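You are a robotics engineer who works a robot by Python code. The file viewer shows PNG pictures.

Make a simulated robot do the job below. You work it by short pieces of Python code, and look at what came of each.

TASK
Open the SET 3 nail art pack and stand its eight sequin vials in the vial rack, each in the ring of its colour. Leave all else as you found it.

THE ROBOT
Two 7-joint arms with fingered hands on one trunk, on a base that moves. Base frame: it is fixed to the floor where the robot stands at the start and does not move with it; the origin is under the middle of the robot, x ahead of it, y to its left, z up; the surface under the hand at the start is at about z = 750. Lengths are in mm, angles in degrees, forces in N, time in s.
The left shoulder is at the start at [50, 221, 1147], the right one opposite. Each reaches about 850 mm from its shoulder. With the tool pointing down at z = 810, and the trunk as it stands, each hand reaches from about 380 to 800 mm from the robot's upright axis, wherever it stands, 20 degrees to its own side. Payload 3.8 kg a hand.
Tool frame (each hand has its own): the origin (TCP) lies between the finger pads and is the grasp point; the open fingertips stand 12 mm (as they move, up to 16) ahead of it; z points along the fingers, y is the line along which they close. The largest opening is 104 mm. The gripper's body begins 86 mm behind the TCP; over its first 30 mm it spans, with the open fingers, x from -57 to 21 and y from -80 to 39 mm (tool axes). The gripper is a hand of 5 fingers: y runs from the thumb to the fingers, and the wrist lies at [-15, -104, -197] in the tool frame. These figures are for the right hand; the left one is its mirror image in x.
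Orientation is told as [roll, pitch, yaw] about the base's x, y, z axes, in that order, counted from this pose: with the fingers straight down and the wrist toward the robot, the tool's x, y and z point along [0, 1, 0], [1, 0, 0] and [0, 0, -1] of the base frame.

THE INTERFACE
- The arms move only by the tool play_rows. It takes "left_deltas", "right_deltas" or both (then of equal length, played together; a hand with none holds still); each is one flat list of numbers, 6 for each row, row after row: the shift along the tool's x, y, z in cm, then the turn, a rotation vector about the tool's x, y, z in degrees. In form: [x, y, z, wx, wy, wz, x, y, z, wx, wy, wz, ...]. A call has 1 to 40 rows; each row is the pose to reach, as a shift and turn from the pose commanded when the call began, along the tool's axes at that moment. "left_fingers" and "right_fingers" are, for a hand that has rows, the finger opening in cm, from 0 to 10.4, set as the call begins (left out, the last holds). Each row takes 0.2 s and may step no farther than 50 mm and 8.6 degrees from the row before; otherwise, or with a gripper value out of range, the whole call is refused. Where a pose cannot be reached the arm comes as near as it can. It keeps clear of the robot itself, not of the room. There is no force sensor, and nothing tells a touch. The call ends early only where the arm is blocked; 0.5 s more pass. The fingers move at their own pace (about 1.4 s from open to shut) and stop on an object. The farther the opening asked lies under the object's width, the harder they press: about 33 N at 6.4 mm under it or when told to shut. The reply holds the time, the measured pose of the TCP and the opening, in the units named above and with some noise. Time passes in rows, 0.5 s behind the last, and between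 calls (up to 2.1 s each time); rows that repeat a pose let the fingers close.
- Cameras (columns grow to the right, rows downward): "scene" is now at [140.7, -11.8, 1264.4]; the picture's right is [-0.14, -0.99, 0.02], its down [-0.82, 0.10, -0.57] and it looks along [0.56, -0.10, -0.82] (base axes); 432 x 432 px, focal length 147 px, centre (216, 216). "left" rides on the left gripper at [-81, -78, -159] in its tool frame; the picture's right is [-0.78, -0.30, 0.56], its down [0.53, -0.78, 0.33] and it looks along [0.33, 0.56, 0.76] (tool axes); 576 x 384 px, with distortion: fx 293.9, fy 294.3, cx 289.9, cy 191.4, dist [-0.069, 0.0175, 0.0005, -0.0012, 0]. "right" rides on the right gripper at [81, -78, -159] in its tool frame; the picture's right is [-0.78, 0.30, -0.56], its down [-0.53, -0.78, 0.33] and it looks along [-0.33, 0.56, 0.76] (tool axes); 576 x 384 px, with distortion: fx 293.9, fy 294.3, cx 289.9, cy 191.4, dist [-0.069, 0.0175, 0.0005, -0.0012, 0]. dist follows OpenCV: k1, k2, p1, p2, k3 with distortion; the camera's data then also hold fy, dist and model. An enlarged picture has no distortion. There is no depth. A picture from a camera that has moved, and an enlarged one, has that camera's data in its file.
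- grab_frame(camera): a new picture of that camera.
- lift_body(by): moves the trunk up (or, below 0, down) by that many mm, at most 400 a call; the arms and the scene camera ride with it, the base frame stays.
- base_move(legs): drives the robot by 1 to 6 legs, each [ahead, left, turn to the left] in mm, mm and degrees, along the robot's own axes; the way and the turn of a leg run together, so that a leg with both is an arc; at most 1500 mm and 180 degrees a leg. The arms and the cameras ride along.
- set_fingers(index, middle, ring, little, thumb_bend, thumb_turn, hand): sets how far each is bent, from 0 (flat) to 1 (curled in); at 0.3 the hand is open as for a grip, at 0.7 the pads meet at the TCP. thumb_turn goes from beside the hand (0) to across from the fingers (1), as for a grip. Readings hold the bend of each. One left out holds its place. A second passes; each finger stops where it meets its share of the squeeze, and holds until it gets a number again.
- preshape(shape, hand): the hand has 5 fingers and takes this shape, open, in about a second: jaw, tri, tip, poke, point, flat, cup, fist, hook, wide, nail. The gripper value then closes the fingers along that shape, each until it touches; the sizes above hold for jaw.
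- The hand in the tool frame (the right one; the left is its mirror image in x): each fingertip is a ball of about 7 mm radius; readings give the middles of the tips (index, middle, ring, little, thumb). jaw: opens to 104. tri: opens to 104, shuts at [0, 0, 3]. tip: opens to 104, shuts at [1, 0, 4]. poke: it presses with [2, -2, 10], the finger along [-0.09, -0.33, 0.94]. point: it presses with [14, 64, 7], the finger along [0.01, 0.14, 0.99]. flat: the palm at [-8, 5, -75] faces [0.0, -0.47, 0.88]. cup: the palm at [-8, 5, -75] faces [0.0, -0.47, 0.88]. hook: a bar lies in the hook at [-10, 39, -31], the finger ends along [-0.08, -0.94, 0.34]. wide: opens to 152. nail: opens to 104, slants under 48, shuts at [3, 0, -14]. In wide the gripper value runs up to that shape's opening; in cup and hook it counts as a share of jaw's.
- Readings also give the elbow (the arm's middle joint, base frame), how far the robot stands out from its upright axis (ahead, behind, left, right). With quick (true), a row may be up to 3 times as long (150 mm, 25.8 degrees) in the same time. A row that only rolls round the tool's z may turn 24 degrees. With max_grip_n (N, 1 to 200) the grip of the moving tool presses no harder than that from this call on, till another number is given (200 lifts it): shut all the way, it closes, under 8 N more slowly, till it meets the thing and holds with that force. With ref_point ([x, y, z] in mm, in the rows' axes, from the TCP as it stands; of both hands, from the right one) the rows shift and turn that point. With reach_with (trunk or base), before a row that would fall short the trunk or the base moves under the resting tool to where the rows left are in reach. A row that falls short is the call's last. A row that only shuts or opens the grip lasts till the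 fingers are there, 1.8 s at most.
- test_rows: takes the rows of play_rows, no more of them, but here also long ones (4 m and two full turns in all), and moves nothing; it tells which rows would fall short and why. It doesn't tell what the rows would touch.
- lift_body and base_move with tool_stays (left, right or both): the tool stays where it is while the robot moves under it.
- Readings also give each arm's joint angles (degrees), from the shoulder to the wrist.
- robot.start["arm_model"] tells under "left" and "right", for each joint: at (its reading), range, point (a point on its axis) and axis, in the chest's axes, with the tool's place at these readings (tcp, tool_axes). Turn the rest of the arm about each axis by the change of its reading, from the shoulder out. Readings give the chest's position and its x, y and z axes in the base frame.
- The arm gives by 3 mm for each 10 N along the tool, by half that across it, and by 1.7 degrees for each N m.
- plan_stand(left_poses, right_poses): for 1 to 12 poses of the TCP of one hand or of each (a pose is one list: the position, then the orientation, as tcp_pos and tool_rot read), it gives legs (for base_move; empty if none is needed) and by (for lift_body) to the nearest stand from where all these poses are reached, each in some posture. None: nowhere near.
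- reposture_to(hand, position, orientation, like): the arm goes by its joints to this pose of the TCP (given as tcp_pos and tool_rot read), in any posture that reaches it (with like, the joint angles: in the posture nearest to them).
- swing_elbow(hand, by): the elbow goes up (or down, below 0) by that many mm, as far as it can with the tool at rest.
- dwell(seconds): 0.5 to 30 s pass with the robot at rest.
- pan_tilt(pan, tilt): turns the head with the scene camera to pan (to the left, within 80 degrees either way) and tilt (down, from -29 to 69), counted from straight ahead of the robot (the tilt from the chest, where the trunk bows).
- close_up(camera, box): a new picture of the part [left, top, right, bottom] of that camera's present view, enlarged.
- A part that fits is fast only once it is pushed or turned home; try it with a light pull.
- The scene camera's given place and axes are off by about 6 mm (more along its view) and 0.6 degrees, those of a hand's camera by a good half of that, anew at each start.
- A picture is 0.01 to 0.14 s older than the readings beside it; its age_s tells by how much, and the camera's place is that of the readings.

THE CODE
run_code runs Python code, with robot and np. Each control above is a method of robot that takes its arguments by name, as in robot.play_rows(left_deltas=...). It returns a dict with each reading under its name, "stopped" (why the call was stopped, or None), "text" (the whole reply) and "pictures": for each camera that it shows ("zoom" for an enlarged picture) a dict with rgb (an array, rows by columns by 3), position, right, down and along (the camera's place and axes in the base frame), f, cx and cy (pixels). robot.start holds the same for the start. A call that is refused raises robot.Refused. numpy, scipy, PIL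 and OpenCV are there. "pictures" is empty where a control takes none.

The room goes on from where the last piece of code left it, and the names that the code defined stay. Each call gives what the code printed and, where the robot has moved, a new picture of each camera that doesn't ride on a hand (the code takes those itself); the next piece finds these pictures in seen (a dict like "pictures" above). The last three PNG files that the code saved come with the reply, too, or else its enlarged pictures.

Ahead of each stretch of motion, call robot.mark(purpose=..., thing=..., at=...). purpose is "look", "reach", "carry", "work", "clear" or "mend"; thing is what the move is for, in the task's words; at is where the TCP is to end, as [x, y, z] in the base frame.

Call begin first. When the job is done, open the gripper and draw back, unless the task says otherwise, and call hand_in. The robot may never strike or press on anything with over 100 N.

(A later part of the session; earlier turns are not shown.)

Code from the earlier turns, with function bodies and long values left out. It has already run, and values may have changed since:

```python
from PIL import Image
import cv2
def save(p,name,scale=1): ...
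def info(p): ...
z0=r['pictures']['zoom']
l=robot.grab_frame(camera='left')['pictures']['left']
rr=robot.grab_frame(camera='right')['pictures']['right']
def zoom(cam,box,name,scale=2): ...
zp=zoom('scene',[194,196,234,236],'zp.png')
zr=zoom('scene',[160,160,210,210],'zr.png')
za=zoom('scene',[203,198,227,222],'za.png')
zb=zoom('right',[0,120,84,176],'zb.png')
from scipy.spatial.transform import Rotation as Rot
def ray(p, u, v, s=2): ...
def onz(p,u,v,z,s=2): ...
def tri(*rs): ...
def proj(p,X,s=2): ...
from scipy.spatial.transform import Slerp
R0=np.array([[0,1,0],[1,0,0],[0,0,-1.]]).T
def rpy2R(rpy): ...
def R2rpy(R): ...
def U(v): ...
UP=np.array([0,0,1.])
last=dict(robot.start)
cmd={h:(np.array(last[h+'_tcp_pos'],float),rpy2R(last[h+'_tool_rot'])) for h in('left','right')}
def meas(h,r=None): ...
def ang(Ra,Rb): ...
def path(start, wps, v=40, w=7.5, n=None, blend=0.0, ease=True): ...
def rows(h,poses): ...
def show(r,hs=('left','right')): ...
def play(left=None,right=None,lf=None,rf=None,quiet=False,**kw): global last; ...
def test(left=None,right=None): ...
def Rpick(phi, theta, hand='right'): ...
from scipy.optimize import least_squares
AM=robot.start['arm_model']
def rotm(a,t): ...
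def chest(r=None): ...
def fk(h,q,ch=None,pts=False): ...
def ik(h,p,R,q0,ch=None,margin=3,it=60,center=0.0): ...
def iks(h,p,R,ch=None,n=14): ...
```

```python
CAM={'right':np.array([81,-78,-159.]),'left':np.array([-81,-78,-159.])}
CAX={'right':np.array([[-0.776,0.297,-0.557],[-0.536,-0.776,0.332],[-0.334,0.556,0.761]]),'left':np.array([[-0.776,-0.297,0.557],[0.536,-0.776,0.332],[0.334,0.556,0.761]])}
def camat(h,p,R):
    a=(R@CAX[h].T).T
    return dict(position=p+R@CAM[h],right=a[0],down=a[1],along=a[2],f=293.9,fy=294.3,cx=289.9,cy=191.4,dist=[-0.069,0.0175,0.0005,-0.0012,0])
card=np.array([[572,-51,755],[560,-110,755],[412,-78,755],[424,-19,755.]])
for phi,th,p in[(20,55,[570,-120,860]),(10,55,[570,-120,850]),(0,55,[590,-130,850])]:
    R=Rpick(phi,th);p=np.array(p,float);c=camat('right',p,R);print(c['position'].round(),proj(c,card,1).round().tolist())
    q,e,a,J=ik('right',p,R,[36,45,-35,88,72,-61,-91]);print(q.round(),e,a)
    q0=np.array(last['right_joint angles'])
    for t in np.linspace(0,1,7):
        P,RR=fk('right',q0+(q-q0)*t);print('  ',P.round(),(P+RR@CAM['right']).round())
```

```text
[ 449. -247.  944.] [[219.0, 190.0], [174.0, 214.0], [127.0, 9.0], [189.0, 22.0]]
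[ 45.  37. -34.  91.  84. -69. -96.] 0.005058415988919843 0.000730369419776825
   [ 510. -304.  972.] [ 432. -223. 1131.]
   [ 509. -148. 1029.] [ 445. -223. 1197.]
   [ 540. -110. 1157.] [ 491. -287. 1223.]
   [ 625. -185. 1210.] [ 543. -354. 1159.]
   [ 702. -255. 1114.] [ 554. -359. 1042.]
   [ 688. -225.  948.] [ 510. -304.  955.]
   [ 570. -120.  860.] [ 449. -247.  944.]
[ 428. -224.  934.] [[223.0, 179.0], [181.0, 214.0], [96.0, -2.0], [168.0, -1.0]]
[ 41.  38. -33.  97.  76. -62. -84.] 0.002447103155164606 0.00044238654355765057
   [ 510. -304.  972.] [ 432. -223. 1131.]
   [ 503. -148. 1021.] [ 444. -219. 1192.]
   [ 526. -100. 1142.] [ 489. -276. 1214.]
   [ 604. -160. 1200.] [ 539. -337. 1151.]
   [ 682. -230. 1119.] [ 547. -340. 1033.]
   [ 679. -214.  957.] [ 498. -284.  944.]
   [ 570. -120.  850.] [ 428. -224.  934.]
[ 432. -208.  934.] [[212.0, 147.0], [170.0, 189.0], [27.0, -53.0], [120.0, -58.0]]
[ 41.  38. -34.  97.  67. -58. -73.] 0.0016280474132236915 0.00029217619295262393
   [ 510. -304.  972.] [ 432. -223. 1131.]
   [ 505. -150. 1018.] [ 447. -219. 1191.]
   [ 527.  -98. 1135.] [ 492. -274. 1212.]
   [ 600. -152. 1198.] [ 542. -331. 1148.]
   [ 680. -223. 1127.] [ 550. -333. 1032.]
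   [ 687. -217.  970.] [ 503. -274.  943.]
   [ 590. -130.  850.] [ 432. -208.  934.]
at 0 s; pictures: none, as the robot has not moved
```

```python
R=Rpick(-8,52,'left');p=np.array([500,-25,835.])
c=camat('left',p,R);print(c['position'].round(),proj(c,card,1).round().tolist())
P=path(cmd['left'],[(p,R)],v=35,w=7);print(len(P))
t=test(left=P)
if 'every row is in reach' in t['text']:
    robot.mark(purpose='reach',thing='SET 3 nail art pack',at=p.tolist())
    r=play(left=P);print(r['text'])
    l1=robot.grab_frame(camera='left')['pictures']['left'];save(l1,'l1.png',2)
```

```text
[351.  75. 910.] [[342.0, 258.0], [322.0, 206.0], [402.0, 91.0], [450.0, 156.0]]
17
every row is in reach
left fingertips at the last pose, as now bent (base frame): [[488.0, -82.0, 828.0], [502.0, -85.0, 837.0], [513.0, -87.0, 851.0], [513.0, -84.0, 875.0], [509.0, 33.0, 832.0]]
t 3.8 stopped None
left [500.9, -26.6, 833.7] [37.9, 0.0, -97.9] gap 103.6 q [36.1, 26.7, -45.4, 109.8, 46.1, -57.3, -59.6] err [ 0.9 -1.6 -1.3] 0.1
clock: 3.8
left_tcp_pos: [500.9, -26.6, 833.7]
left_tool_rot: [37.9, 0.0, -97.9]
left_finger_gap: 103.6
left_shape: jaw
left_bend: [0.3, 0.3, 0.3, 0.3, 0.3, 0.97]
left_fingertips: [[-5.7, 58.4, 3.2], [11.0, 59.4, 3.9], [27.7, 60.2, 0.2], [43.1, 56.9, -19.3], [0.3, -58.4, 1.5]]
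left_joint angles: [36.1, 26.7, -45.4, 109.8, 46.1, -57.3, -59.6]
left_elbow: [195.8, 332.6, 918.1]
right_tcp_pos: [509.8, -303.5, 970.6]
right_tool_rot: [0.0, 0.0, 0.1]
right_finger_gap: 103.5
right_shape: jaw
right_bend: [0.3, 0.3, 0.3, 0.3, 0.3, 0.97]
right_fingertips: [[5.8, 58.3, 3.2], [-11.0, 59.7, 4.2], [-27.1, 59.6, 0.2], [-42.8, 57.2, -18.6], [-0.2, -59.2, 1.8]]
right_joint angles: [47.7, 71.2, -30.2, 118.7, -120.3, 76.8, -142.3]
right_elbow: [141.0, -494.6, 1079.2]
left joints allow a turn about the tool's z of: [220.0, -60.0]
trunk travel left (down, up): [-225.0, 231.0]
robot x, y, heading: [0.9, -0.2, 0.3]
stands out: [586.0, 316.0, 406.0, 569.0]
chest position: [11.5, 0.0, 1152.6]
chest axes: [[0.99, 0.0, -0.1411], [0.0, 1.0, 0.0001], [0.1411, -0.0001, 0.99]]
head pan, tilt: [-8.1, 47.5]
at 4 s; pictures: scene, l1.png
```

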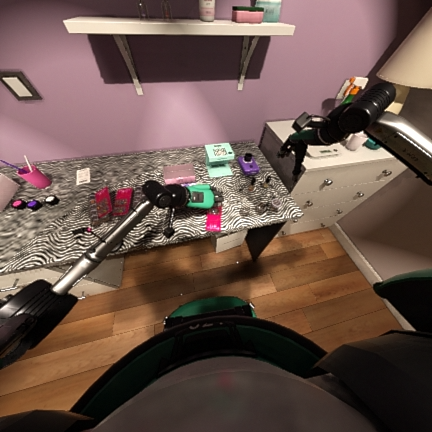

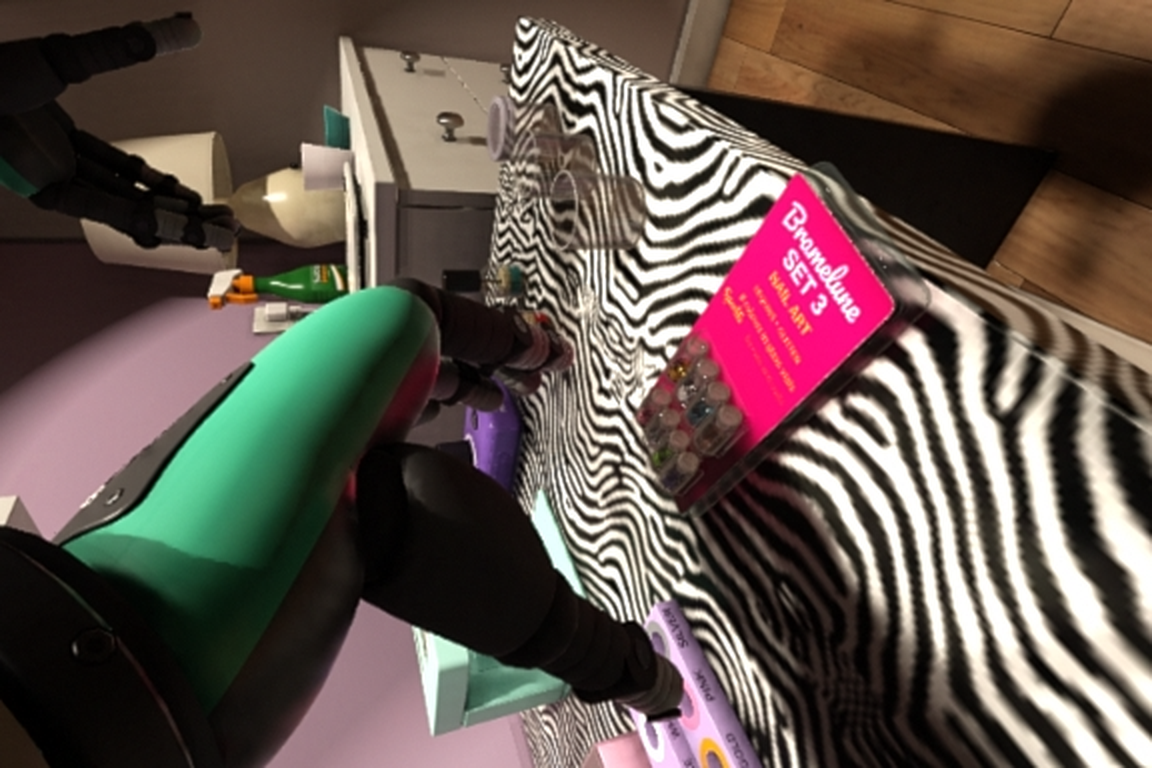

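```python
a1=zoom('left',[385,72,481,136+36],'a1.png');print(info(a1))
a2=zoom('left',[305,195,401,265],'a2.png')
a3=zoom('left',[365,140,461,215],'a3.png')
```

```text
{'position': [349.7, 73.3, 907.9], 'right': [-0.225, 0.327, -0.918], 'down': [0.727, 0.684, 0.066], 'along': [0.649, -0.652, -0.392], 'f': 1078.8, 'cx': -253.5, 'cy': 455.6, 'age_s': 0.02, 'rgb': (384, 576, 3)}
at 4 s; pictures: a1.png, a2.png, a3.png
```

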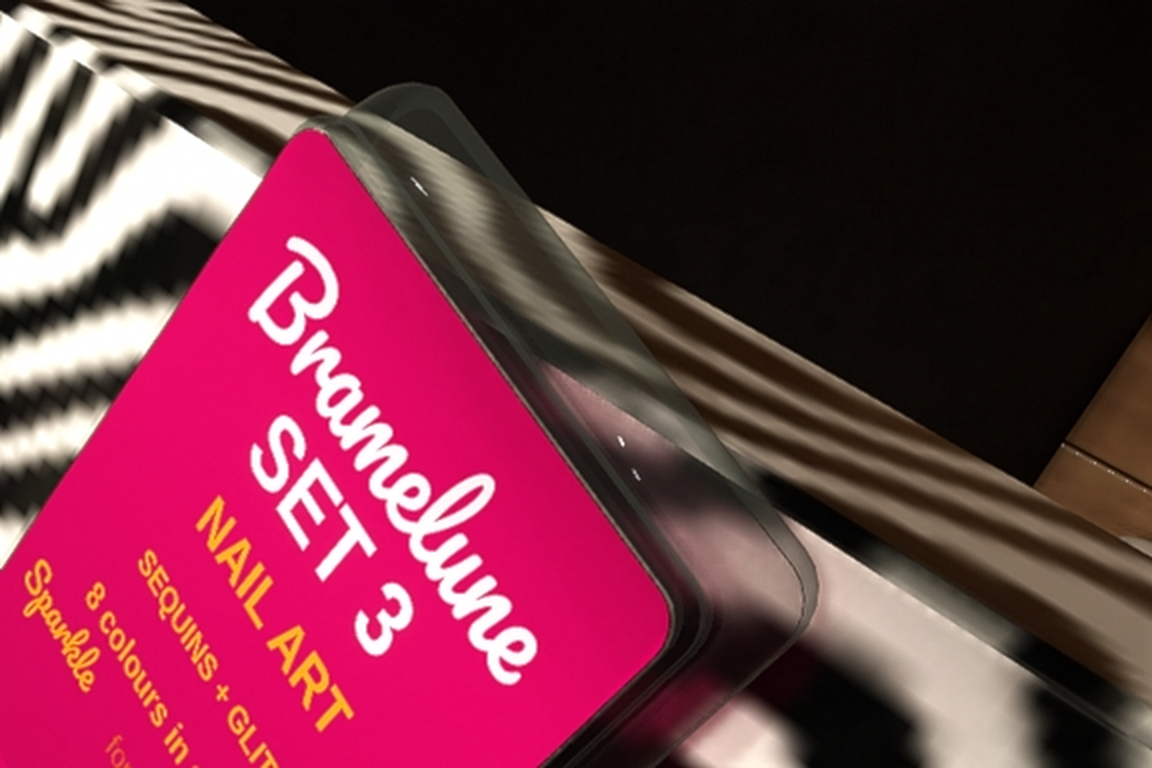

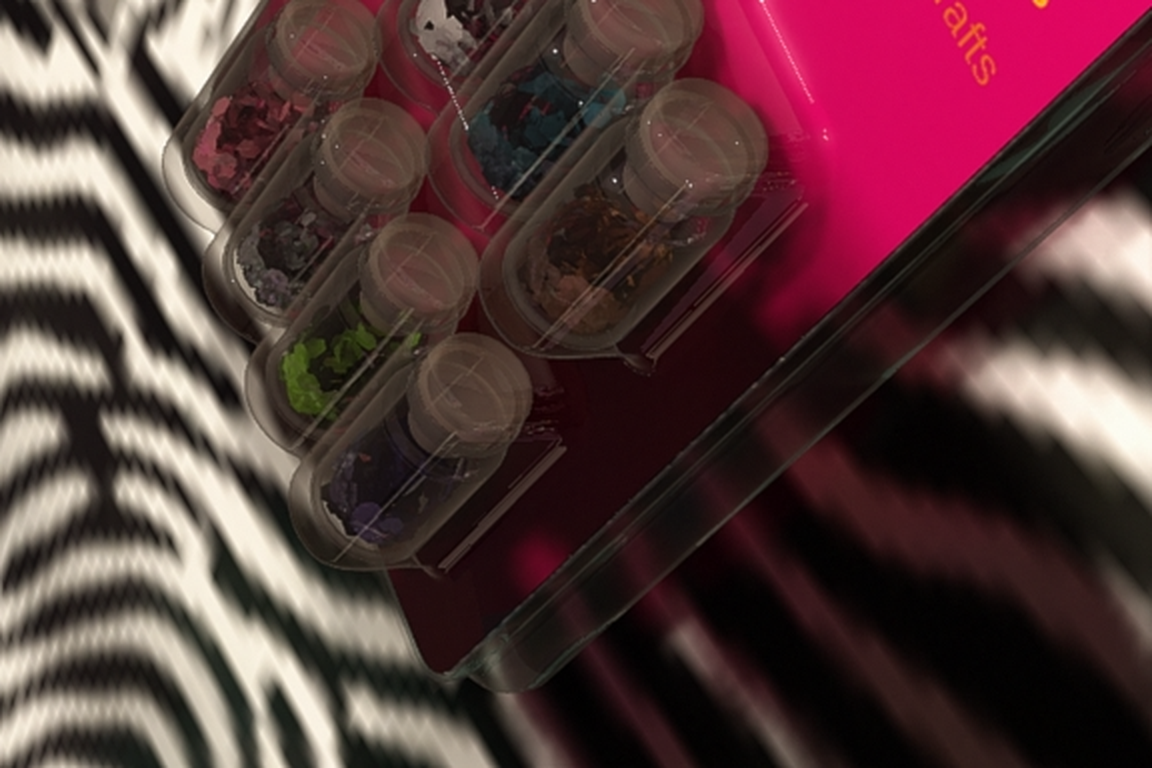

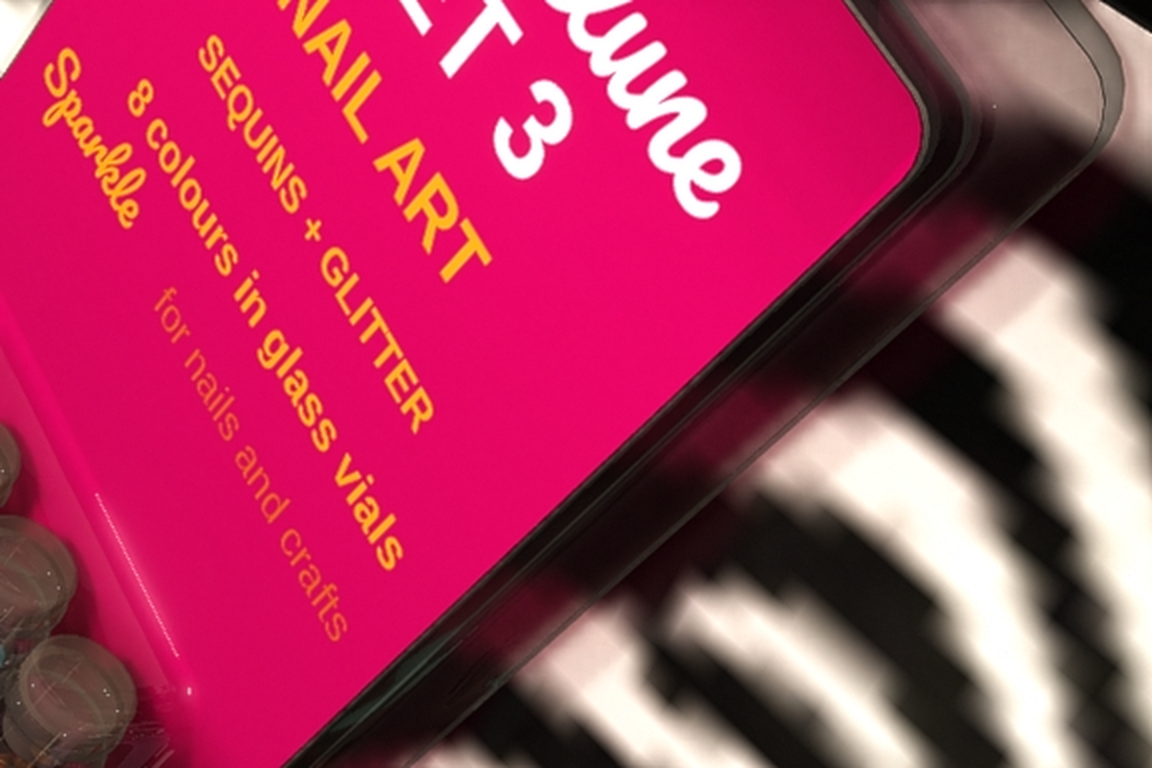

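```python
s1=zoom('scene',[66,160,100,194],'s1.png')
s2=zoom('scene',[88,180,140,232],'s2.png')
s3=zoom('scene',[0,140,150,290],'s3.png')
```

```text
at 4 s; pictures: s1.png, s2.png, s3.png
```

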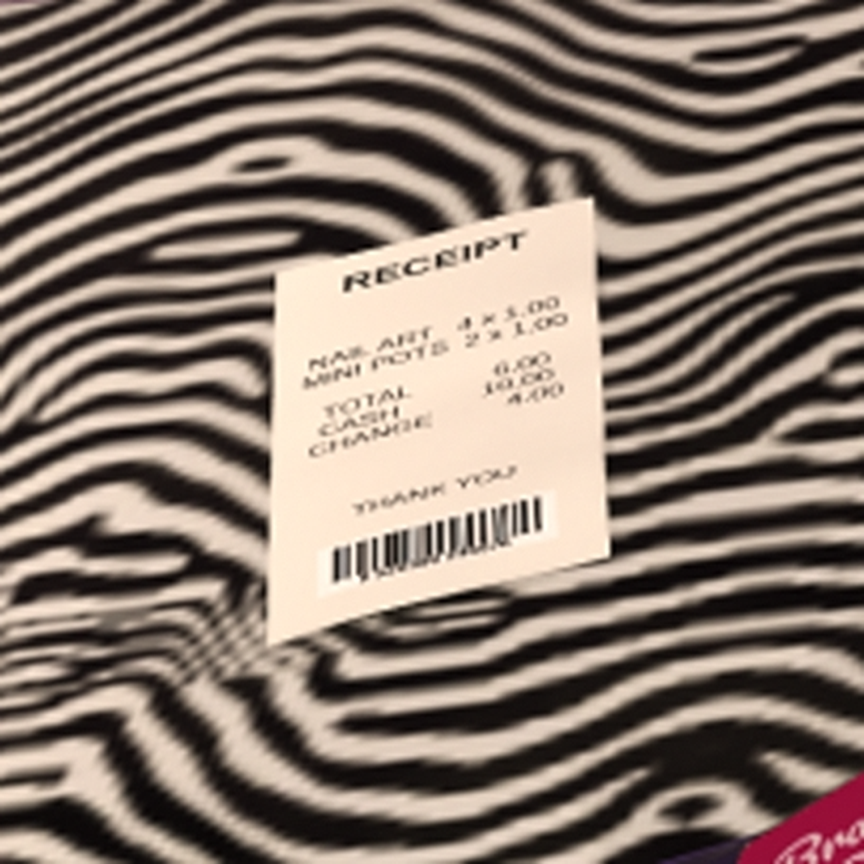

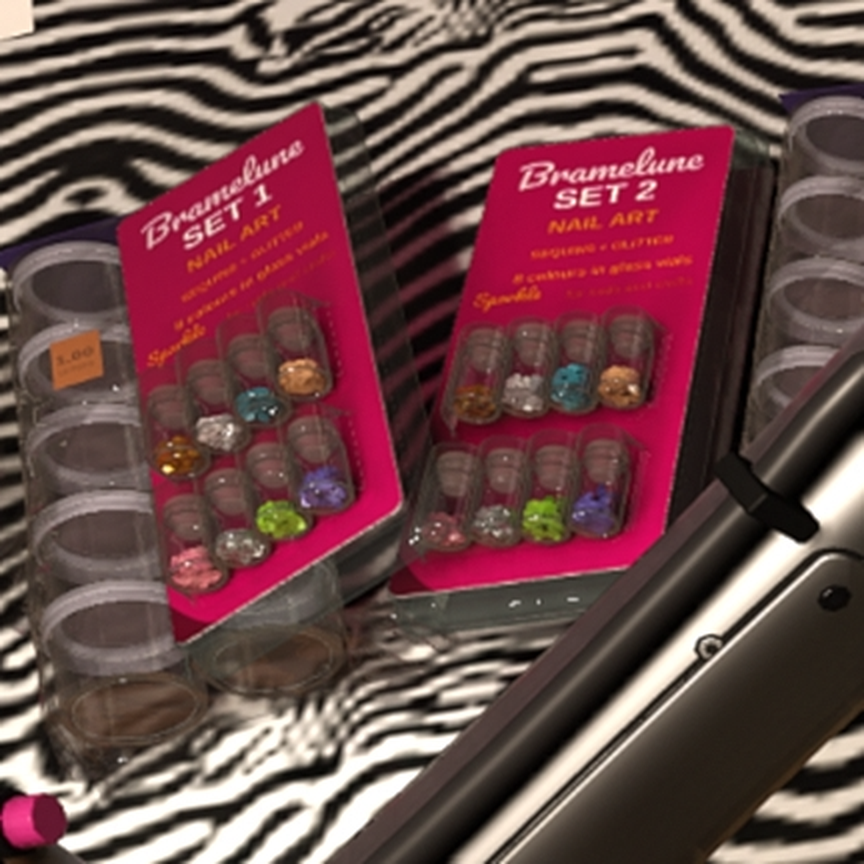

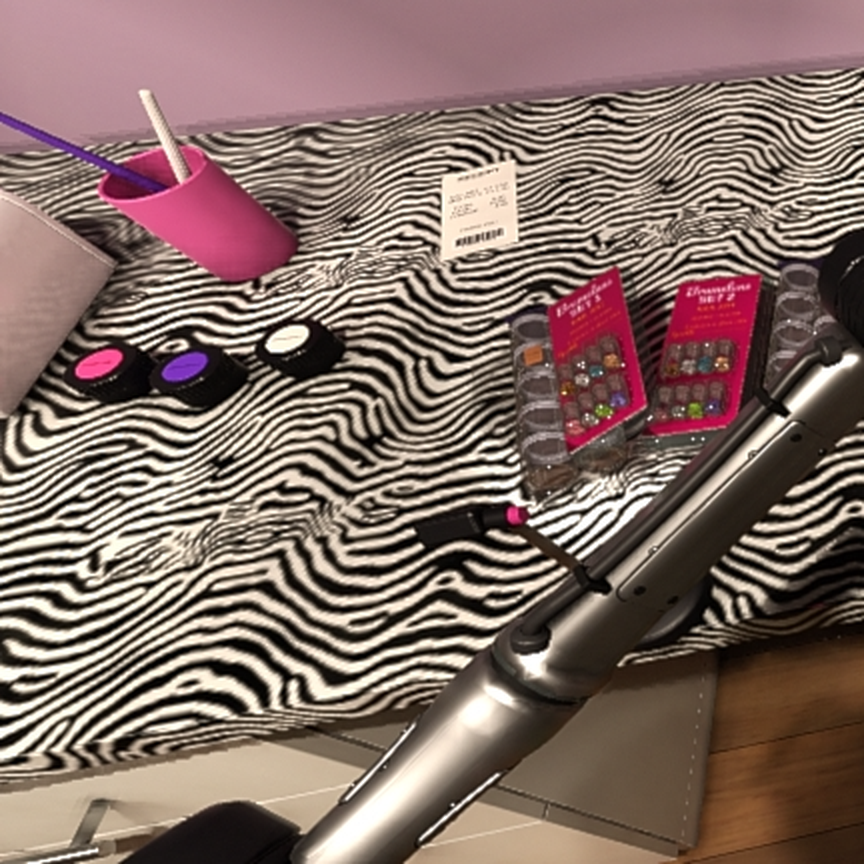

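```python
def ortho(p,x0,x1,y0,y1,z,res=1.0,pr=None):
    xs=np.arange(x1,x0,-res);ys=np.arange(y1,y0,-res)
    X,Y=np.meshgrid(xs,ys,indexing='ij');P=np.stack([X.ravel(),Y.ravel(),np.full(X.size,z)],1)
    q=pr or p
    D=P-np.array(q['position']);c=np.stack([D@np.array(q[k]) for k in('right','down','along')],1)
    x=c[:,0]/c[:,2];y=c[:,1]/c[:,2];ok=(c[:,2]>10)&(x*x+y*y<2.5)
    if p.get('dist') is not None:
        k1,k2,p1,p2,k3=p['dist'];r2=x*x+y*y;f=1+k1*r2+k2*r2*r2
        x,y=x*f+2*p1*x*y+p2*(r2+2*x*x),y*f+p1*(r2+2*y*y)+2*p2*x*y
    u=(x*p['f']+p['cx']).reshape(X.shape);v=(y*p.get('fy',p['f'])+p['cy']).reshape(X.shape)
    im=np.asarray(p['rgb']).astype(np.uint8);H,W=im.shape[:2]
    ok=ok.reshape(X.shape)&(u>1)&(u<W-2)&(v>1)&(v<H-2)
    o=cv2.remap(im,u.astype(np.float32),v.astype(np.float32),cv2.INTER_LINEAR);o[~ok]=0
    return o,ok,xs,ys
print({k:v for k,v in l1.items() if k!='rgb'})
os_=[ortho(p,380,860,-330,250,745)[0] for p in(z0,l,rr,l1)]
Image.fromarray(np.vstack([np.hstack(os_[:2]),np.hstack(os_[2:])])).save('o.png')
```

```text
{'position': array([349.7,  73.3, 907.9]), 'right': array([-0.2246,  0.3273, -0.9178]), 'down': array([0.7266, 0.6839, 0.066 ]), 'along': array([ 0.6492, -0.6521, -0.3915]), 'f': 293.9, 'cx': 289.9, 'cy': 191.4, 'fy': 294.3, 'dist': array([-0.069 ,  0.0175,  0.0005, -0.0012,  0.    ]), 'model': 'radial', 'age_s': 0.02}
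at 4 s; pictures: o.png
```

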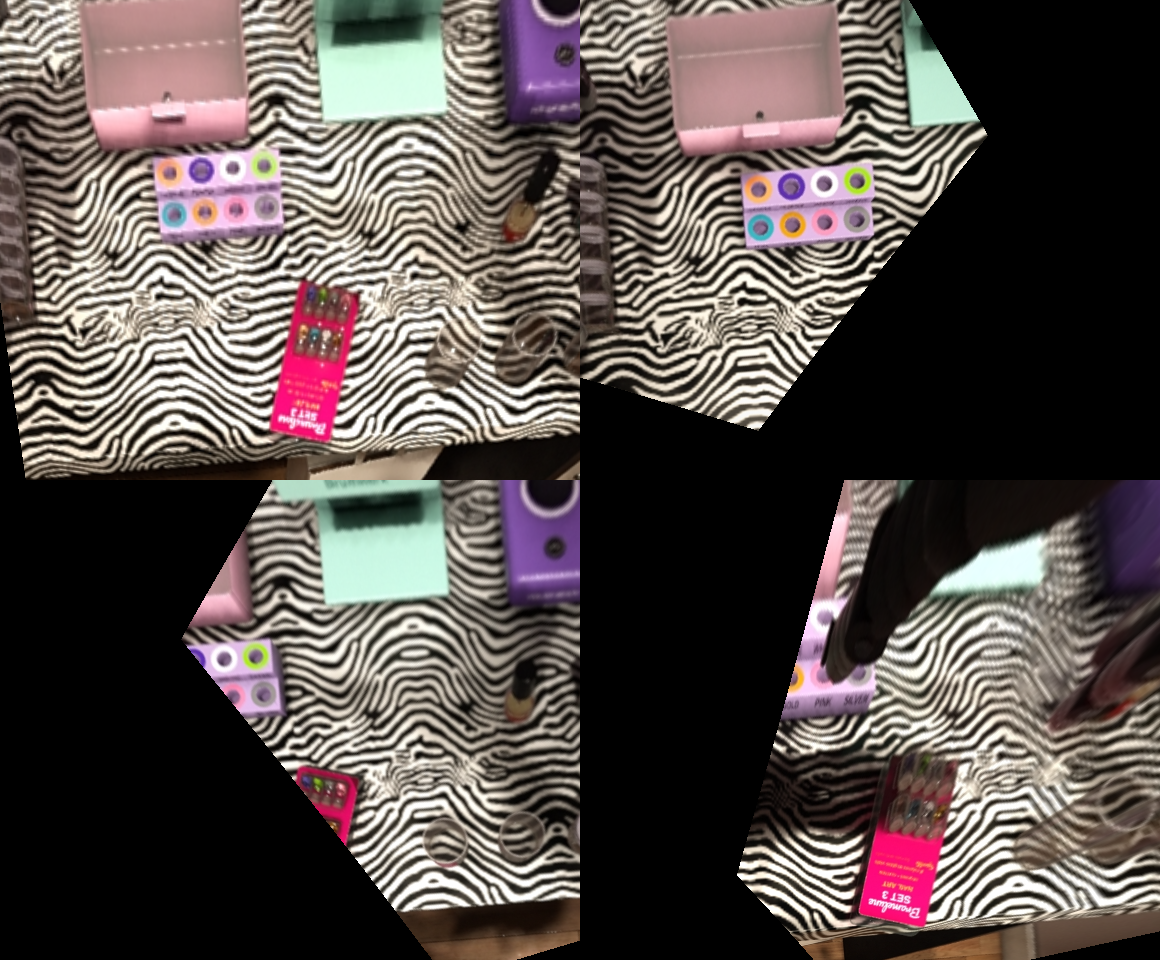

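```python
CE={c:np.zeros(6) for c in('scene','left','right')}
def corr(p,cam,e=None,ev=None):
    e=CE[cam] if e is None else e
    if ev is not None: e=e+ev
    A=np.stack([p['right'],p['down'],p['along']],1).astype(float)
    Uu,_,Vt=np.linalg.svd(A);A=Uu@Vt
    q=dict(p);q['position']=np.array(p['position'])+A@e[:3]
    B=A@Rot.from_rotvec(np.radians(e[3:])).as_matrix()
    q['right'],q['down'],q['along']=B.T
    return q
def normxy(p,uv):
    uv=np.asarray(uv,float).reshape(-1,2)
    if p.get('dist') is not None:
        K=np.array([[p['f'],0,p['cx']],[0,p.get('fy',p['f']),p['cy']],[0,0,1.]])
        return cv2.undistortPointsIter(uv[:,None],K,np.array(p['dist'],float),None,None,(3,30,1e-9))[:,0]
    return (uv-[p['cx'],p['cy']])/p['f']
def plane_pts(q,xy,z):
    d=xy[:,:1]*q['right']+xy[:,1:]*q['down']+q['along']
    return q['position']+d*((z-q['position'][2])/d[:,2])[:,None]
VIEWS={'z0':(z0,'scene'),'l':(l,'left'),'rr':(rr,'right'),'l1':(l1,'left')}
ZT=745.
def match(na,nb,reg=(400,800,-330,250),S=12,W=16,step=14,thr=0.8,res=1.0):
    (pa,ca),(pb,cb)=VIEWS[na],VIEWS[nb];qa,qb=corr(pa,ca),corr(pb,cb)
    A,ma,xs,ys=ortho(qa,*reg,ZT,res);B,mb,_,_=ortho(qb,*reg,ZT,res)
    def prep(I):
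        g=cv2.GaussianBlur(I.astype(np.float32).mean(2),(0,0),1.0);sat=(I.max(2).astype(float)-I.min(2))/(I.max(2)+40.)
        return g,sat
    ga,sa=prep(A);gb,sb=prep(B);Pa=[];Pb=[]
    gy,gx=np.gradient(ga)
    for i in range(W+S,len(xs)-W-S,step):
        for j in range(W+S,len(ys)-W-S,step):
            s=np.s_[i-W:i+W+1,j-W:j+W+1];s2=np.s_[i-W-S:i+W+S+1,j-W-S:j+W+S+1]
            if not(ma[s].all() and mb[s2].all()) or ga[s].std()<35 or (sa[s]>0.3).mean()>0.02: continue
            ev=np.linalg.eigvalsh([[np.sum(gx[s]**2),np.sum(gx[s]*gy[s])],[np.sum(gx[s]*gy[s]),np.sum(gy[s]**2)]])
            if ev[0]/ev[1]<0.12: continue
            m=cv2.matchTemplate(gb[s2],ga[s],cv2.TM_CCOEFF_NORMED);a,b=np.unravel_index(m.argmax(),m.shape)
            if m[a,b]<thr or a in(0,2*S) or b in(0,2*S): continue
            g=np.array([(m[a+1,b]-m[a-1,b])/2,(m[a,b+1]-m[a,b-1])/2]);hxy=(m[a+1,b+1]-m[a+1,b-1]-m[a-1,b+1]+m[a-1,b-1])/4
            H=np.array([[m[a+1,b]+m[a-1,b]-2*m[a,b],hxy],[hxy,m[a,b+1]+m[a,b-1]-2*m[a,b]]]);d=-np.linalg.solve(H,g)
            if abs(d).max()>1.5: continue
            Pa.append([xs[i],ys[j],ZT]);Pb.append([xs[i]-(a-S+d[0])*res,ys[j]-(b-S+d[1])*res,ZT])
    if not Pa: return None
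    def nx(q,P):
        D=np.array(P)-q['position'];return np.stack([D@q['right'],D@q['down']],1)/(D@q['along'])[:,None]
    return na,nb,nx(qa,Pa),nx(qb,Pb)
def bundle(M,extra=None):
    global ZT,EV
    names=list(VIEWS);cams=['scene','left','right']
    def un(x): return {c:x[6*i:6*i+6] for i,c in enumerate(cams)},{n:x[19+6*i:25+6*i] for i,n in enumerate(names)},x[18]
    def f(x):
        ce,ev,z=un(x);Q={n:corr(VIEWS[n][0],VIEWS[n][1],ce[VIEWS[n][1]],ev[n]) for n in names};r=[]
        for na,nb,a,b in M:
            d=(plane_pts(Q[na],a,z)-plane_pts(Q[nb],b,z))[:,:2].ravel()/0.5
            r.append(d/(1+d*d/4)**0.25*min(1,(30/len(a))**0.5))
        r.append(ce['scene']/[3.5,3.5,6,.35,.35,.35])
        for c in('left','right'): r.append(ce[c]/[2,2,3.3,.2,.2,.2])
        for n in names: r.append(ev[n]/[.35,.35,.35,.06,.06,.06])
        if extra: r.append(extra(Q,z,ce))
        return np.concatenate(r)
    x0=np.concatenate([CE[c] for c in cams]+[[ZT]]+[np.zeros(6)]*len(names))
    s=least_squares(f,x0);ce,EV,ZT=un(s.x);CE.update({c:ce[c].copy() for c in cams})
    sd=np.sqrt(np.diag(np.linalg.inv(s.jac.T@s.jac)))
    print('ZT',round(ZT,2),'+-',round(sd[18],2),{c:CE[c].round(2).tolist() for c in cams})
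    Q={n:corr(VIEWS[n][0],VIEWS[n][1],None,EV[n]) for n in names}
    print([(na,nb,len(a),round(float(np.median(np.linalg.norm((plane_pts(Q[na],a,ZT)-plane_pts(Q[nb],b,ZT)),axis=1))),2)) for na,nb,a,b in M]);print('sd',sd[:18].round(2))
import itertools
for S in(14,4,3):
    M=[m for m in(match(a,b,S=S) for a,b in itertools.combinations(VIEWS,2)) if m];bundle(M)
```

```text
ZT 748.77 +- 1.92 {'scene': [-2.86, -2.56, -2.72, -0.37, 0.35, -0.14], 'left': [1.86, -0.95, 3.43, -0.22, -0.18, 0.28], 'right': [-0.41, 1.05, -5.34, -0.0, -0.41, -0.02]}
[('z0', 'l', 156, 0.18), ('z0', 'rr', 165, 0.13), ('z0', 'l1', 140, 0.19), ('l', 'rr', 22, 0.52), ('l', 'l1', 6, 0.29), ('rr', 'l1', 118, 0.2)]
sd [1.27 1.09 2.2  0.09 0.11 0.11 1.28 0.62 1.43 0.11 0.06 0.08 1.49 1.15
 1.87 0.11 0.13 0.12]
ZT 748.42 +- 1.91 {'scene': [-2.88, -2.26, -3.09, -0.36, 0.37, -0.1], 'left': [1.87, -0.86, 3.39, -0.16, -0.18, 0.32], 'right': [-0.09, 1.41, -5.38, -0.0, -0.4, 0.02]}
[('z0', 'l', 161, 0.11), ('z0', 'rr', 173, 0.09), ('z0', 'l1', 132, 0.13), ('l', 'rr', 22, 0.21), ('l', 'l1', 8, 0.26), ('rr', 'l1', 122, 0.15)]
sd [1.22 1.06 2.19 0.09 0.1  0.11 1.27 0.61 1.43 0.11 0.06 0.08 1.48 1.14
 1.87 0.11 0.13 0.12]
ZT 748.33 +- 1.91 {'scene': [-2.7, -2.36, -3.32, -0.37, 0.36, -0.1], 'left': [1.84, -0.94, 3.35, -0.16, -0.17, 0.32], 'right': [0.01, 1.71, -5.43, 0.02, -0.4, 0.03]}
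[('z0', 'l', 163, 0.11), ('z0', 'rr', 172, 0.08), ('z0', 'l1', 138, 0.12), ('l', 'rr', 22, 0.16), ('l', 'l1', 9, 0.19), ('rr', 'l1', 116, 0.15)]
sd [1.21 1.05 2.19 0.09 0.1  0.11 1.27 0.6  1.43 0.11 0.06 0.08 1.47 1.13
 1.86 0.11 0.13 0.12]
at 4 s; pictures: none, as the robot has not moved
```

```python
cS=lambda p:corr(p,'scene');cL=lambda p:corr(p,'left');cR=lambda p:corr(p,'right')
print('near-left',tri(ray(cS(zp),248,735),ray(cL(a1),668,635)))
print('near-right',tri(ray(cS(zp),571,758),ray(cL(a1),309,130)))
print('far-left',tri(ray(cS(za),238,158),ray(cR(zb),222,76),ray(cL(a2),440,672)))
print('dark',tri(ray(cS(za),659,188),ray(cR(zb),828,562)))
print('tri a',tri(ray(cS(za),606,182),ray(cR(zb),742,477)))
print('tri b',tri(ray(cS(za),659,255),ray(cR(zb),702,655)))
print('skirt nl',onz(cL(a1),815,605,ZT),onz(cS(zp),240,778,ZT),'nr',onz(cL(a1),415,84,ZT),onz(cS(zp),578,806,ZT),'fl',onz(cL(a2),510,692,ZT),'fr',onz(cR(zb),890,600,ZT))
def tips(h,r=None):
    r=r or last;p,R=meas(h,r);return p+np.array(r[h+'_fingertips'])@R.T
def overlay(q,pts,name,rad=7,s=2,lines=()):
    im=cv2.resize(np.asarray(q['rgb']).astype(np.uint8),None,fx=s,fy=s,interpolation=cv2.INTER_CUBIC)
    for X in np.atleast_2d(pts):
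        uv=proj(q,X,s)[0];d=(X-q['position'])@q['along']
        if d<=0: continue
        cv2.circle(im,tuple(int(round(v)) for v in uv),max(1,int(rad*q['f']*s/d)),(0,255,255),1,cv2.LINE_AA);cv2.circle(im,tuple(int(round(v)) for v in uv),2,(0,255,255),-1)
    for L in lines:
        cv2.polylines(im,[np.round(proj(q,L,s)).astype(np.int32)],False,(0,255,0),1,cv2.LINE_AA)
    Image.fromarray(im).save(name)
b1=zoom('left',[0,0,150,150],'b1.png');overlay(cL(b1),tips('right'),'b1.png')
b2=zoom('left',[225,135,375,384],'b2.png');overlay(cL(b2),tips('left'),'b2.png')
b3=zoom('scene',[262,125,322,185],'b3.png');overlay(cS(b3),tips('right'),'b3.png')
```

```text
near-left (array([422.3, -20.5, 757.5]), [0.6, 0.6])
near-right (array([409.6, -78.3, 757.7]), [0.3, 0.3])
far-left (array([563.9, -50.3, 758.5]), [0.3, 0.2, 0.3])
dark (array([ 551.7, -108.3,  758.9]), [0.3, 0.3])
tri a (array([ 553.2, -100.3,  760.6]), [1.2, 1.2])
tri b (array([ 539.5, -106.6,  758.8]), [0.1, 0.1])
skirt nl [418.30651454 -17.92931784 748.33193567] [417.89807908 -18.30043154 748.33193567] nr [404.98187223 -78.53204259 748.33193567] [404.22769484 -79.20864426 748.33193567] fl [570.44703374 -50.54681665 748.33193567] fr [ 555.0349791  -110.58665537  748.33193567]
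at 4 s; pictures: b1.png, b2.png, b3.png
```

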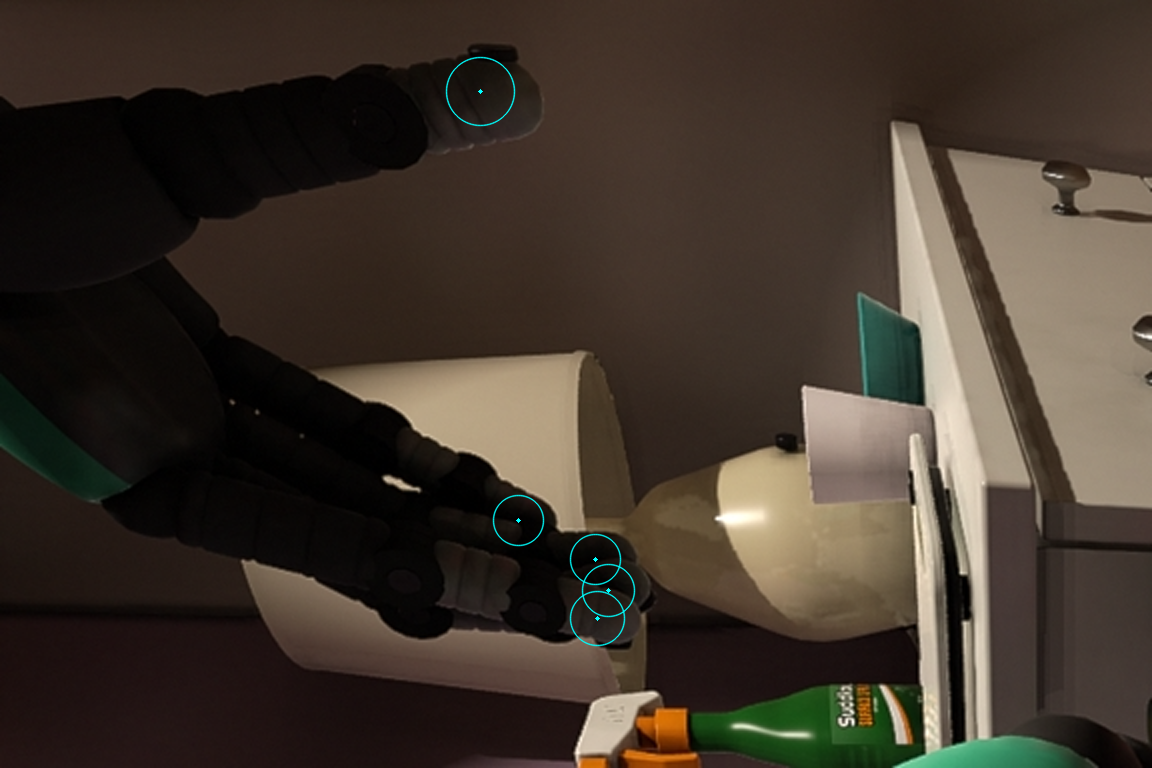

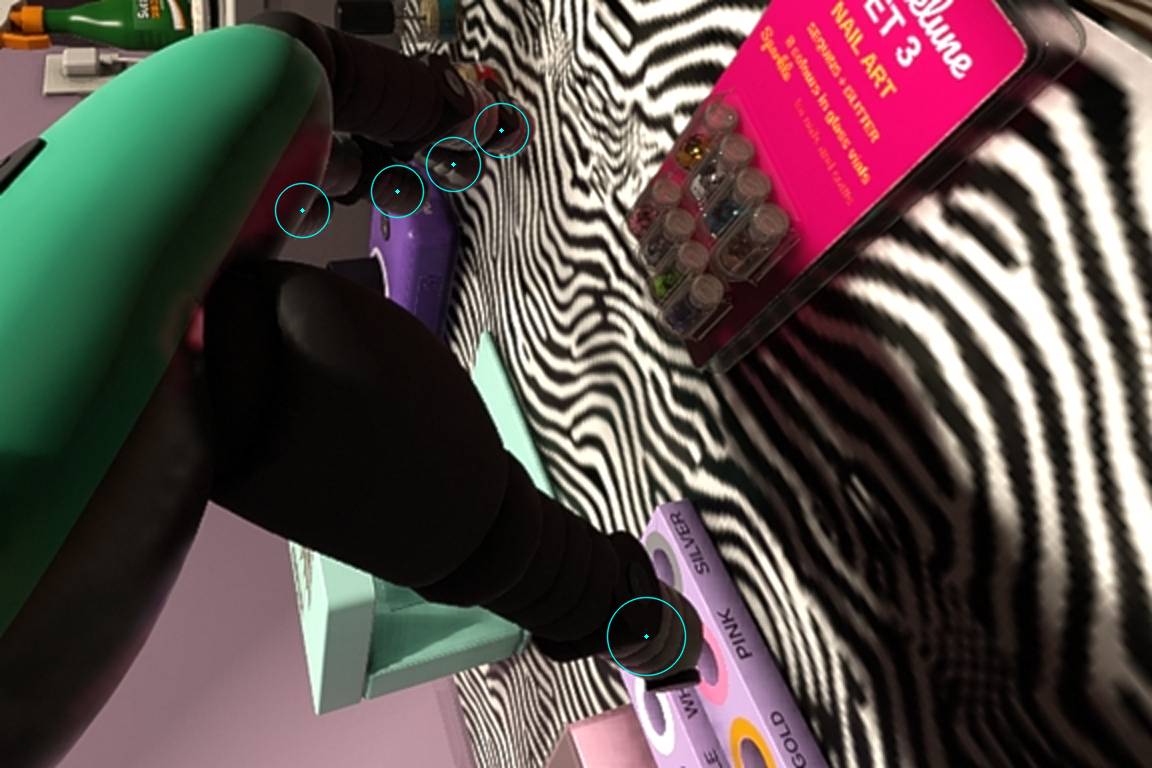

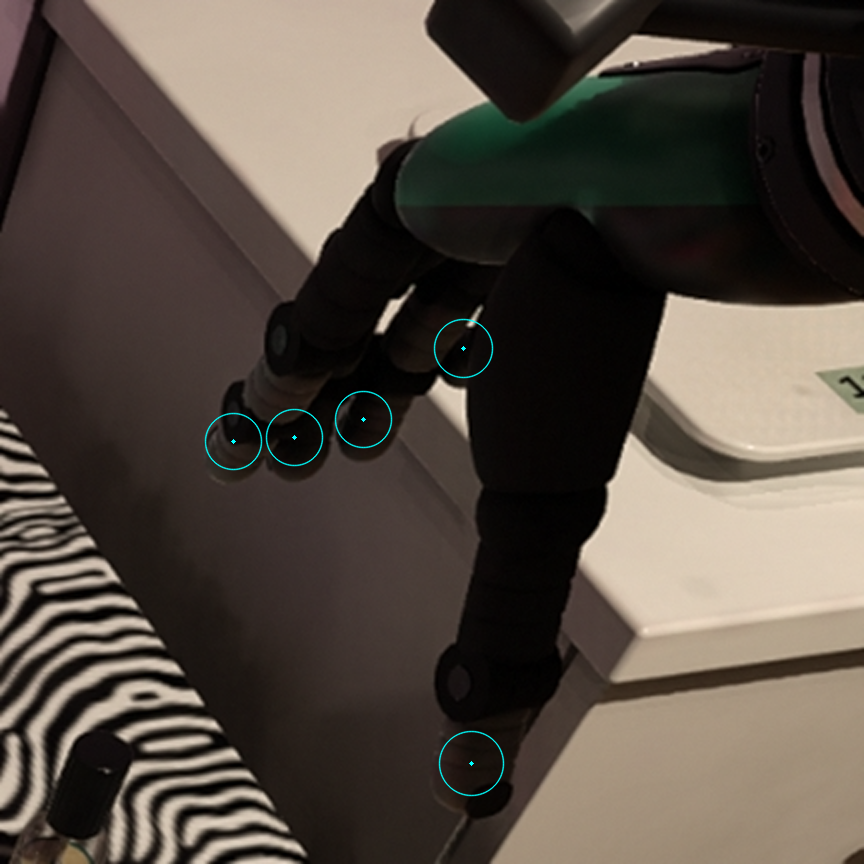

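```python
PC=np.array([486.9,-64.35,758.3]);pu=U([141.8,-29.9,0]);pv=np.cross(UP,pu)
for n,uv in dict(pink_b=(za,566,185),pink_c=(za,558,350),gold_b=(za,553,408),gold_c=(za,543,580)).items():
    X=onz(cS(uv[0]),uv[1],uv[2],764)-PC;print(n,round(X@pu,1),round(X@pv,1))
Rg=Rpick(-11.9,90,'left');pg=PC+15*pu;pg[2]=763
q,e,a,J=ik('left',pg,Rg,last['left_joint angles']);print(q.round(),e,a,J[3].round())
def Rxy(x,z):
    z=U(z);x=np.array(x,float);x=U(x-z*(x@z));return np.stack([x,np.cross(z,x),z],1)
for yaw in(-60,-90,-110,-130):
  for tilt in (0,25):
    x=np.array([np.cos(np.radians(yaw)),np.sin(np.radians(yaw)),0]);Rt=Rxy(x,UP);Rt=Rt@rotm([1,0,0],-np.radians(tilt))
    for pt in([500,-20,1000],[520,-40,950]):
        print(yaw,tilt,pt,Rt[:,2].round(2),[(o[0],o[1].tolist(),o[2].tolist(),o[3].tolist()) for o in iks('left',pt,Rt,n=8) if o[1][5]>0 and abs(o[1][4])<=164 or True][:2])
```

```text
pink_b 67.4 -16.8
pink_c 38.5 -17.3
gold_b 28.7 -17.2
gold_c 0.6 -17.4
[ 54.   6. -50.  65.  70. -77. -64.] 0.0012035922155838688 3.3602173417157175e-05 [275. 230. 958.]
-60 0 [500, -20, 1000] [0. 0. 1.] [(15, [43.0, -8.0, -67.0, 49.0, -112.0, -100.0, -75.0], [225.0, 155.0, 920.0], [417.0, -85.0, 803.0]), (13, [38.0, -10.0, -56.0, 49.0, 56.0, 95.0, 107.0], [206.0, 144.0, 911.0], [417.0, -85.0, 803.0])]
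-60 0 [520, -40, 950] [0. 0. 1.] []
-60 25 [500, -20, 1000] [0.37 0.21 0.91] [(16, [33.0, -7.0, -63.0, 72.0, -99.0, -91.0, -90.0], [186.0, 160.0, 894.0], [353.0, -122.0, 865.0]), (14, [29.0, -9.0, -57.0, 72.0, 75.0, 87.0, 91.0], [168.0, 149.0, 888.0], [353.0, -122.0, 865.0])]
-60 25 [520, -40, 950] [0.37 0.21 0.91] [(8, [40.0, -15.0, -67.0, 49.0, -93.0, -96.0, -78.0], [205.0, 122.0, 918.0], [373.0, -142.0, 815.0]), (7, [36.0, -16.0, -60.0, 49.0, 78.0, 92.0, 103.0], [191.0, 115.0, 912.0], [373.0, -142.0, 815.0])]
-90 0 [500, -20, 1000] [0. 0. 1.] [(29, [43.0, 6.0, -74.0, 67.0, -112.0, -85.0, -57.0], [225.0, 225.0, 911.0], [396.0, -35.0, 803.0]), (27, [37.0, 4.0, -65.0, 67.0, 58.0, 80.0, 126.0], [203.0, 215.0, 896.0], [396.0, -35.0, 803.0])]
-90 0 [520, -40, 950] [0. 0. 1.] [(16, [46.0, -7.0, -78.0, 39.0, -110.0, -93.0, -45.0], [233.0, 157.0, 926.0], [416.0, -55.0, 753.0]), (15, [42.0, -8.0, -67.0, 39.0, 59.0, 90.0, 137.0], [219.0, 153.0, 917.0], [416.0, -55.0, 753.0])]
-90 25 [500, -20, 1000] [0.42 0.   0.91] [(37, [33.0, 14.0, -69.0, 94.0, -92.0, -70.0, -79.0], [183.0, 263.0, 889.0], [322.0, -35.0, 865.0]), (31, [22.0, 8.0, -57.0, 94.0, 77.0, 59.0, 102.0], [139.0, 239.0, 868.0], [322.0, -35.0, 865.0])]
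-90 25 [520, -40, 950] [0.42 0.   0.91] [(30, [35.0, 7.0, -72.0, 78.0, -95.0, -73.0, -70.0], [194.0, 229.0, 891.0], [342.0, -55.0, 815.0]), (27, [28.0, 4.0, -62.0, 78.0, 75.0, 65.0, 112.0], [163.0, 215.0, 876.0], [342.0, -55.0, 815.0])]
-110 0 [500, -20, 1000] [0. 0. 1.] [(35, [47.0, 14.0, -80.0, 73.0, -113.0, -80.0, -41.0], [236.0, 263.0, 923.0], [397.0, 2.0, 803.0]), (31, [43.0, 13.0, -75.0, 73.0, 62.0, 76.0, 141.0], [224.0, 259.0, 913.0], [397.0, 2.0, 803.0])]
-110 0 [520, -40, 950] [0. 0. 1.] [(25, [48.0, 2.0, -84.0, 49.0, -113.0, -87.0, -31.0], [241.0, 201.0, 925.0], [417.0, -18.0, 753.0]), (22, [45.0, 1.0, -77.0, 49.0, 60.0, 84.0, 150.0], [231.0, 199.0, 916.0], [417.0, -18.0, 753.0])]
-110 25 [500, -20, 1000] [ 0.4  -0.14  0.91] [(43, [24.0, 21.0, -59.0, 101.0, 76.0, 45.0, 118.0], [145.0, 300.0, 881.0], [328.0, 27.0, 865.0]), (43, [34.0, 25.0, -69.0, 101.0, -95.0, -53.0, -63.0], [180.0, 319.0, 902.0], [328.0, 27.0, 865.0])]
-110 25 [520, -40, 950] [ 0.4  -0.14  0.91] [(41, [37.0, 18.0, -74.0, 86.0, -100.0, -58.0, -54.0], [196.0, 287.0, 901.0], [348.0, 7.0, 815.0]), (40, [31.0, 17.0, -67.0, 86.0, 74.0, 53.0, 127.0], [176.0, 278.0, 888.0], [348.0, 7.0, 815.0])]
-130 0 [500, -20, 1000] [0. 0. 1.] [(38, [52.0, 19.0, -86.0, 74.0, -117.0, -77.0, -21.0], [250.0, 287.0, 942.0], [410.0, 36.0, 803.0]), (13, [53.0, 19.0, -88.0, 74.0, 64.0, 78.0, 159.0], [254.0, 288.0, 946.0], [410.0, 36.0, 803.0])]
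-130 0 [520, -40, 950] [0. 0. 1.] [(30, [52.0, 7.0, -90.0, 51.0, -117.0, -85.0, -13.0], [255.0, 225.0, 936.0], [430.0, 16.0, 753.0]), (8, [24.0, -15.0, -16.0, 51.0, -21.0, 73.0, -163.0], [155.0, 138.0, 886.0], [430.0, 16.0, 753.0])]
-130 25 [500, -20, 1000] [ 0.32 -0.27  0.91] [(42, [43.0, 35.0, -75.0, 102.0, -105.0, -45.0, -37.0], [202.0, 365.0, 941.0], [354.0, 83.0, 865.0]), (29, [45.0, 35.0, -78.0, 102.0, 77.0, 46.0, 143.0], [208.0, 367.0, 947.0], [354.0, 83.0, 865.0])]
-130 25 [520, -40, 950] [ 0.32 -0.27  0.91] [(51, [48.0, 28.0, -84.0, 87.0, -107.0, -52.0, -30.0], [227.0, 330.0, 939.0], [374.0, 63.0, 815.0]), (23, [49.0, 28.0, -85.0, 88.0, 74.0, 53.0, 149.0], [230.0, 331.0, 942.0], [374.0, 63.0, 815.0])]
at 4 s; pictures: none, as the robot has not moved
```

```python
pre=pg.copy();pre[2]=792
P=path(cmd['left'],[(pre,Rg)],v=30,w=7);print(len(P))
robot.mark(purpose='reach',thing='SET 3 nail art pack',at=pg.tolist())
r=play(left=P,lf=78);print(r['left_fingertips'],r['left_bend'])
l2=robot.grab_frame(camera='left')['pictures']['left'];VIEWS['l2']=(l2,'left')
overlay(cL(l2),tips('left'),'l2.png')
b2=zoom('left',[230,130,440,330],'b2.png');overlay(cL(b2),tips('left'),'b2.png')
```

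```text
7
t 5.6 stopped None
left [501.5, -67.8, 789.4] [-0.2, 0.0, -101.9] gap 78.1 q [54.6, 6.0, -47.3, 68.3, 68.6, -80.9, -61.6] err [-0.1 -0.4 -2.6] 0.2
[[-5.6, 46.3, 4.3], [11.4, 45.3, 4.1], [25.9, 46.4, -0.3], [42.9, 47.5, -13.9], [0.0, -46.7, 2.9]] [0.4, 0.4, 0.4, 0.4, 0.4, 0.99]
at 6 s; pictures: scene, l2.png, b2.png
```

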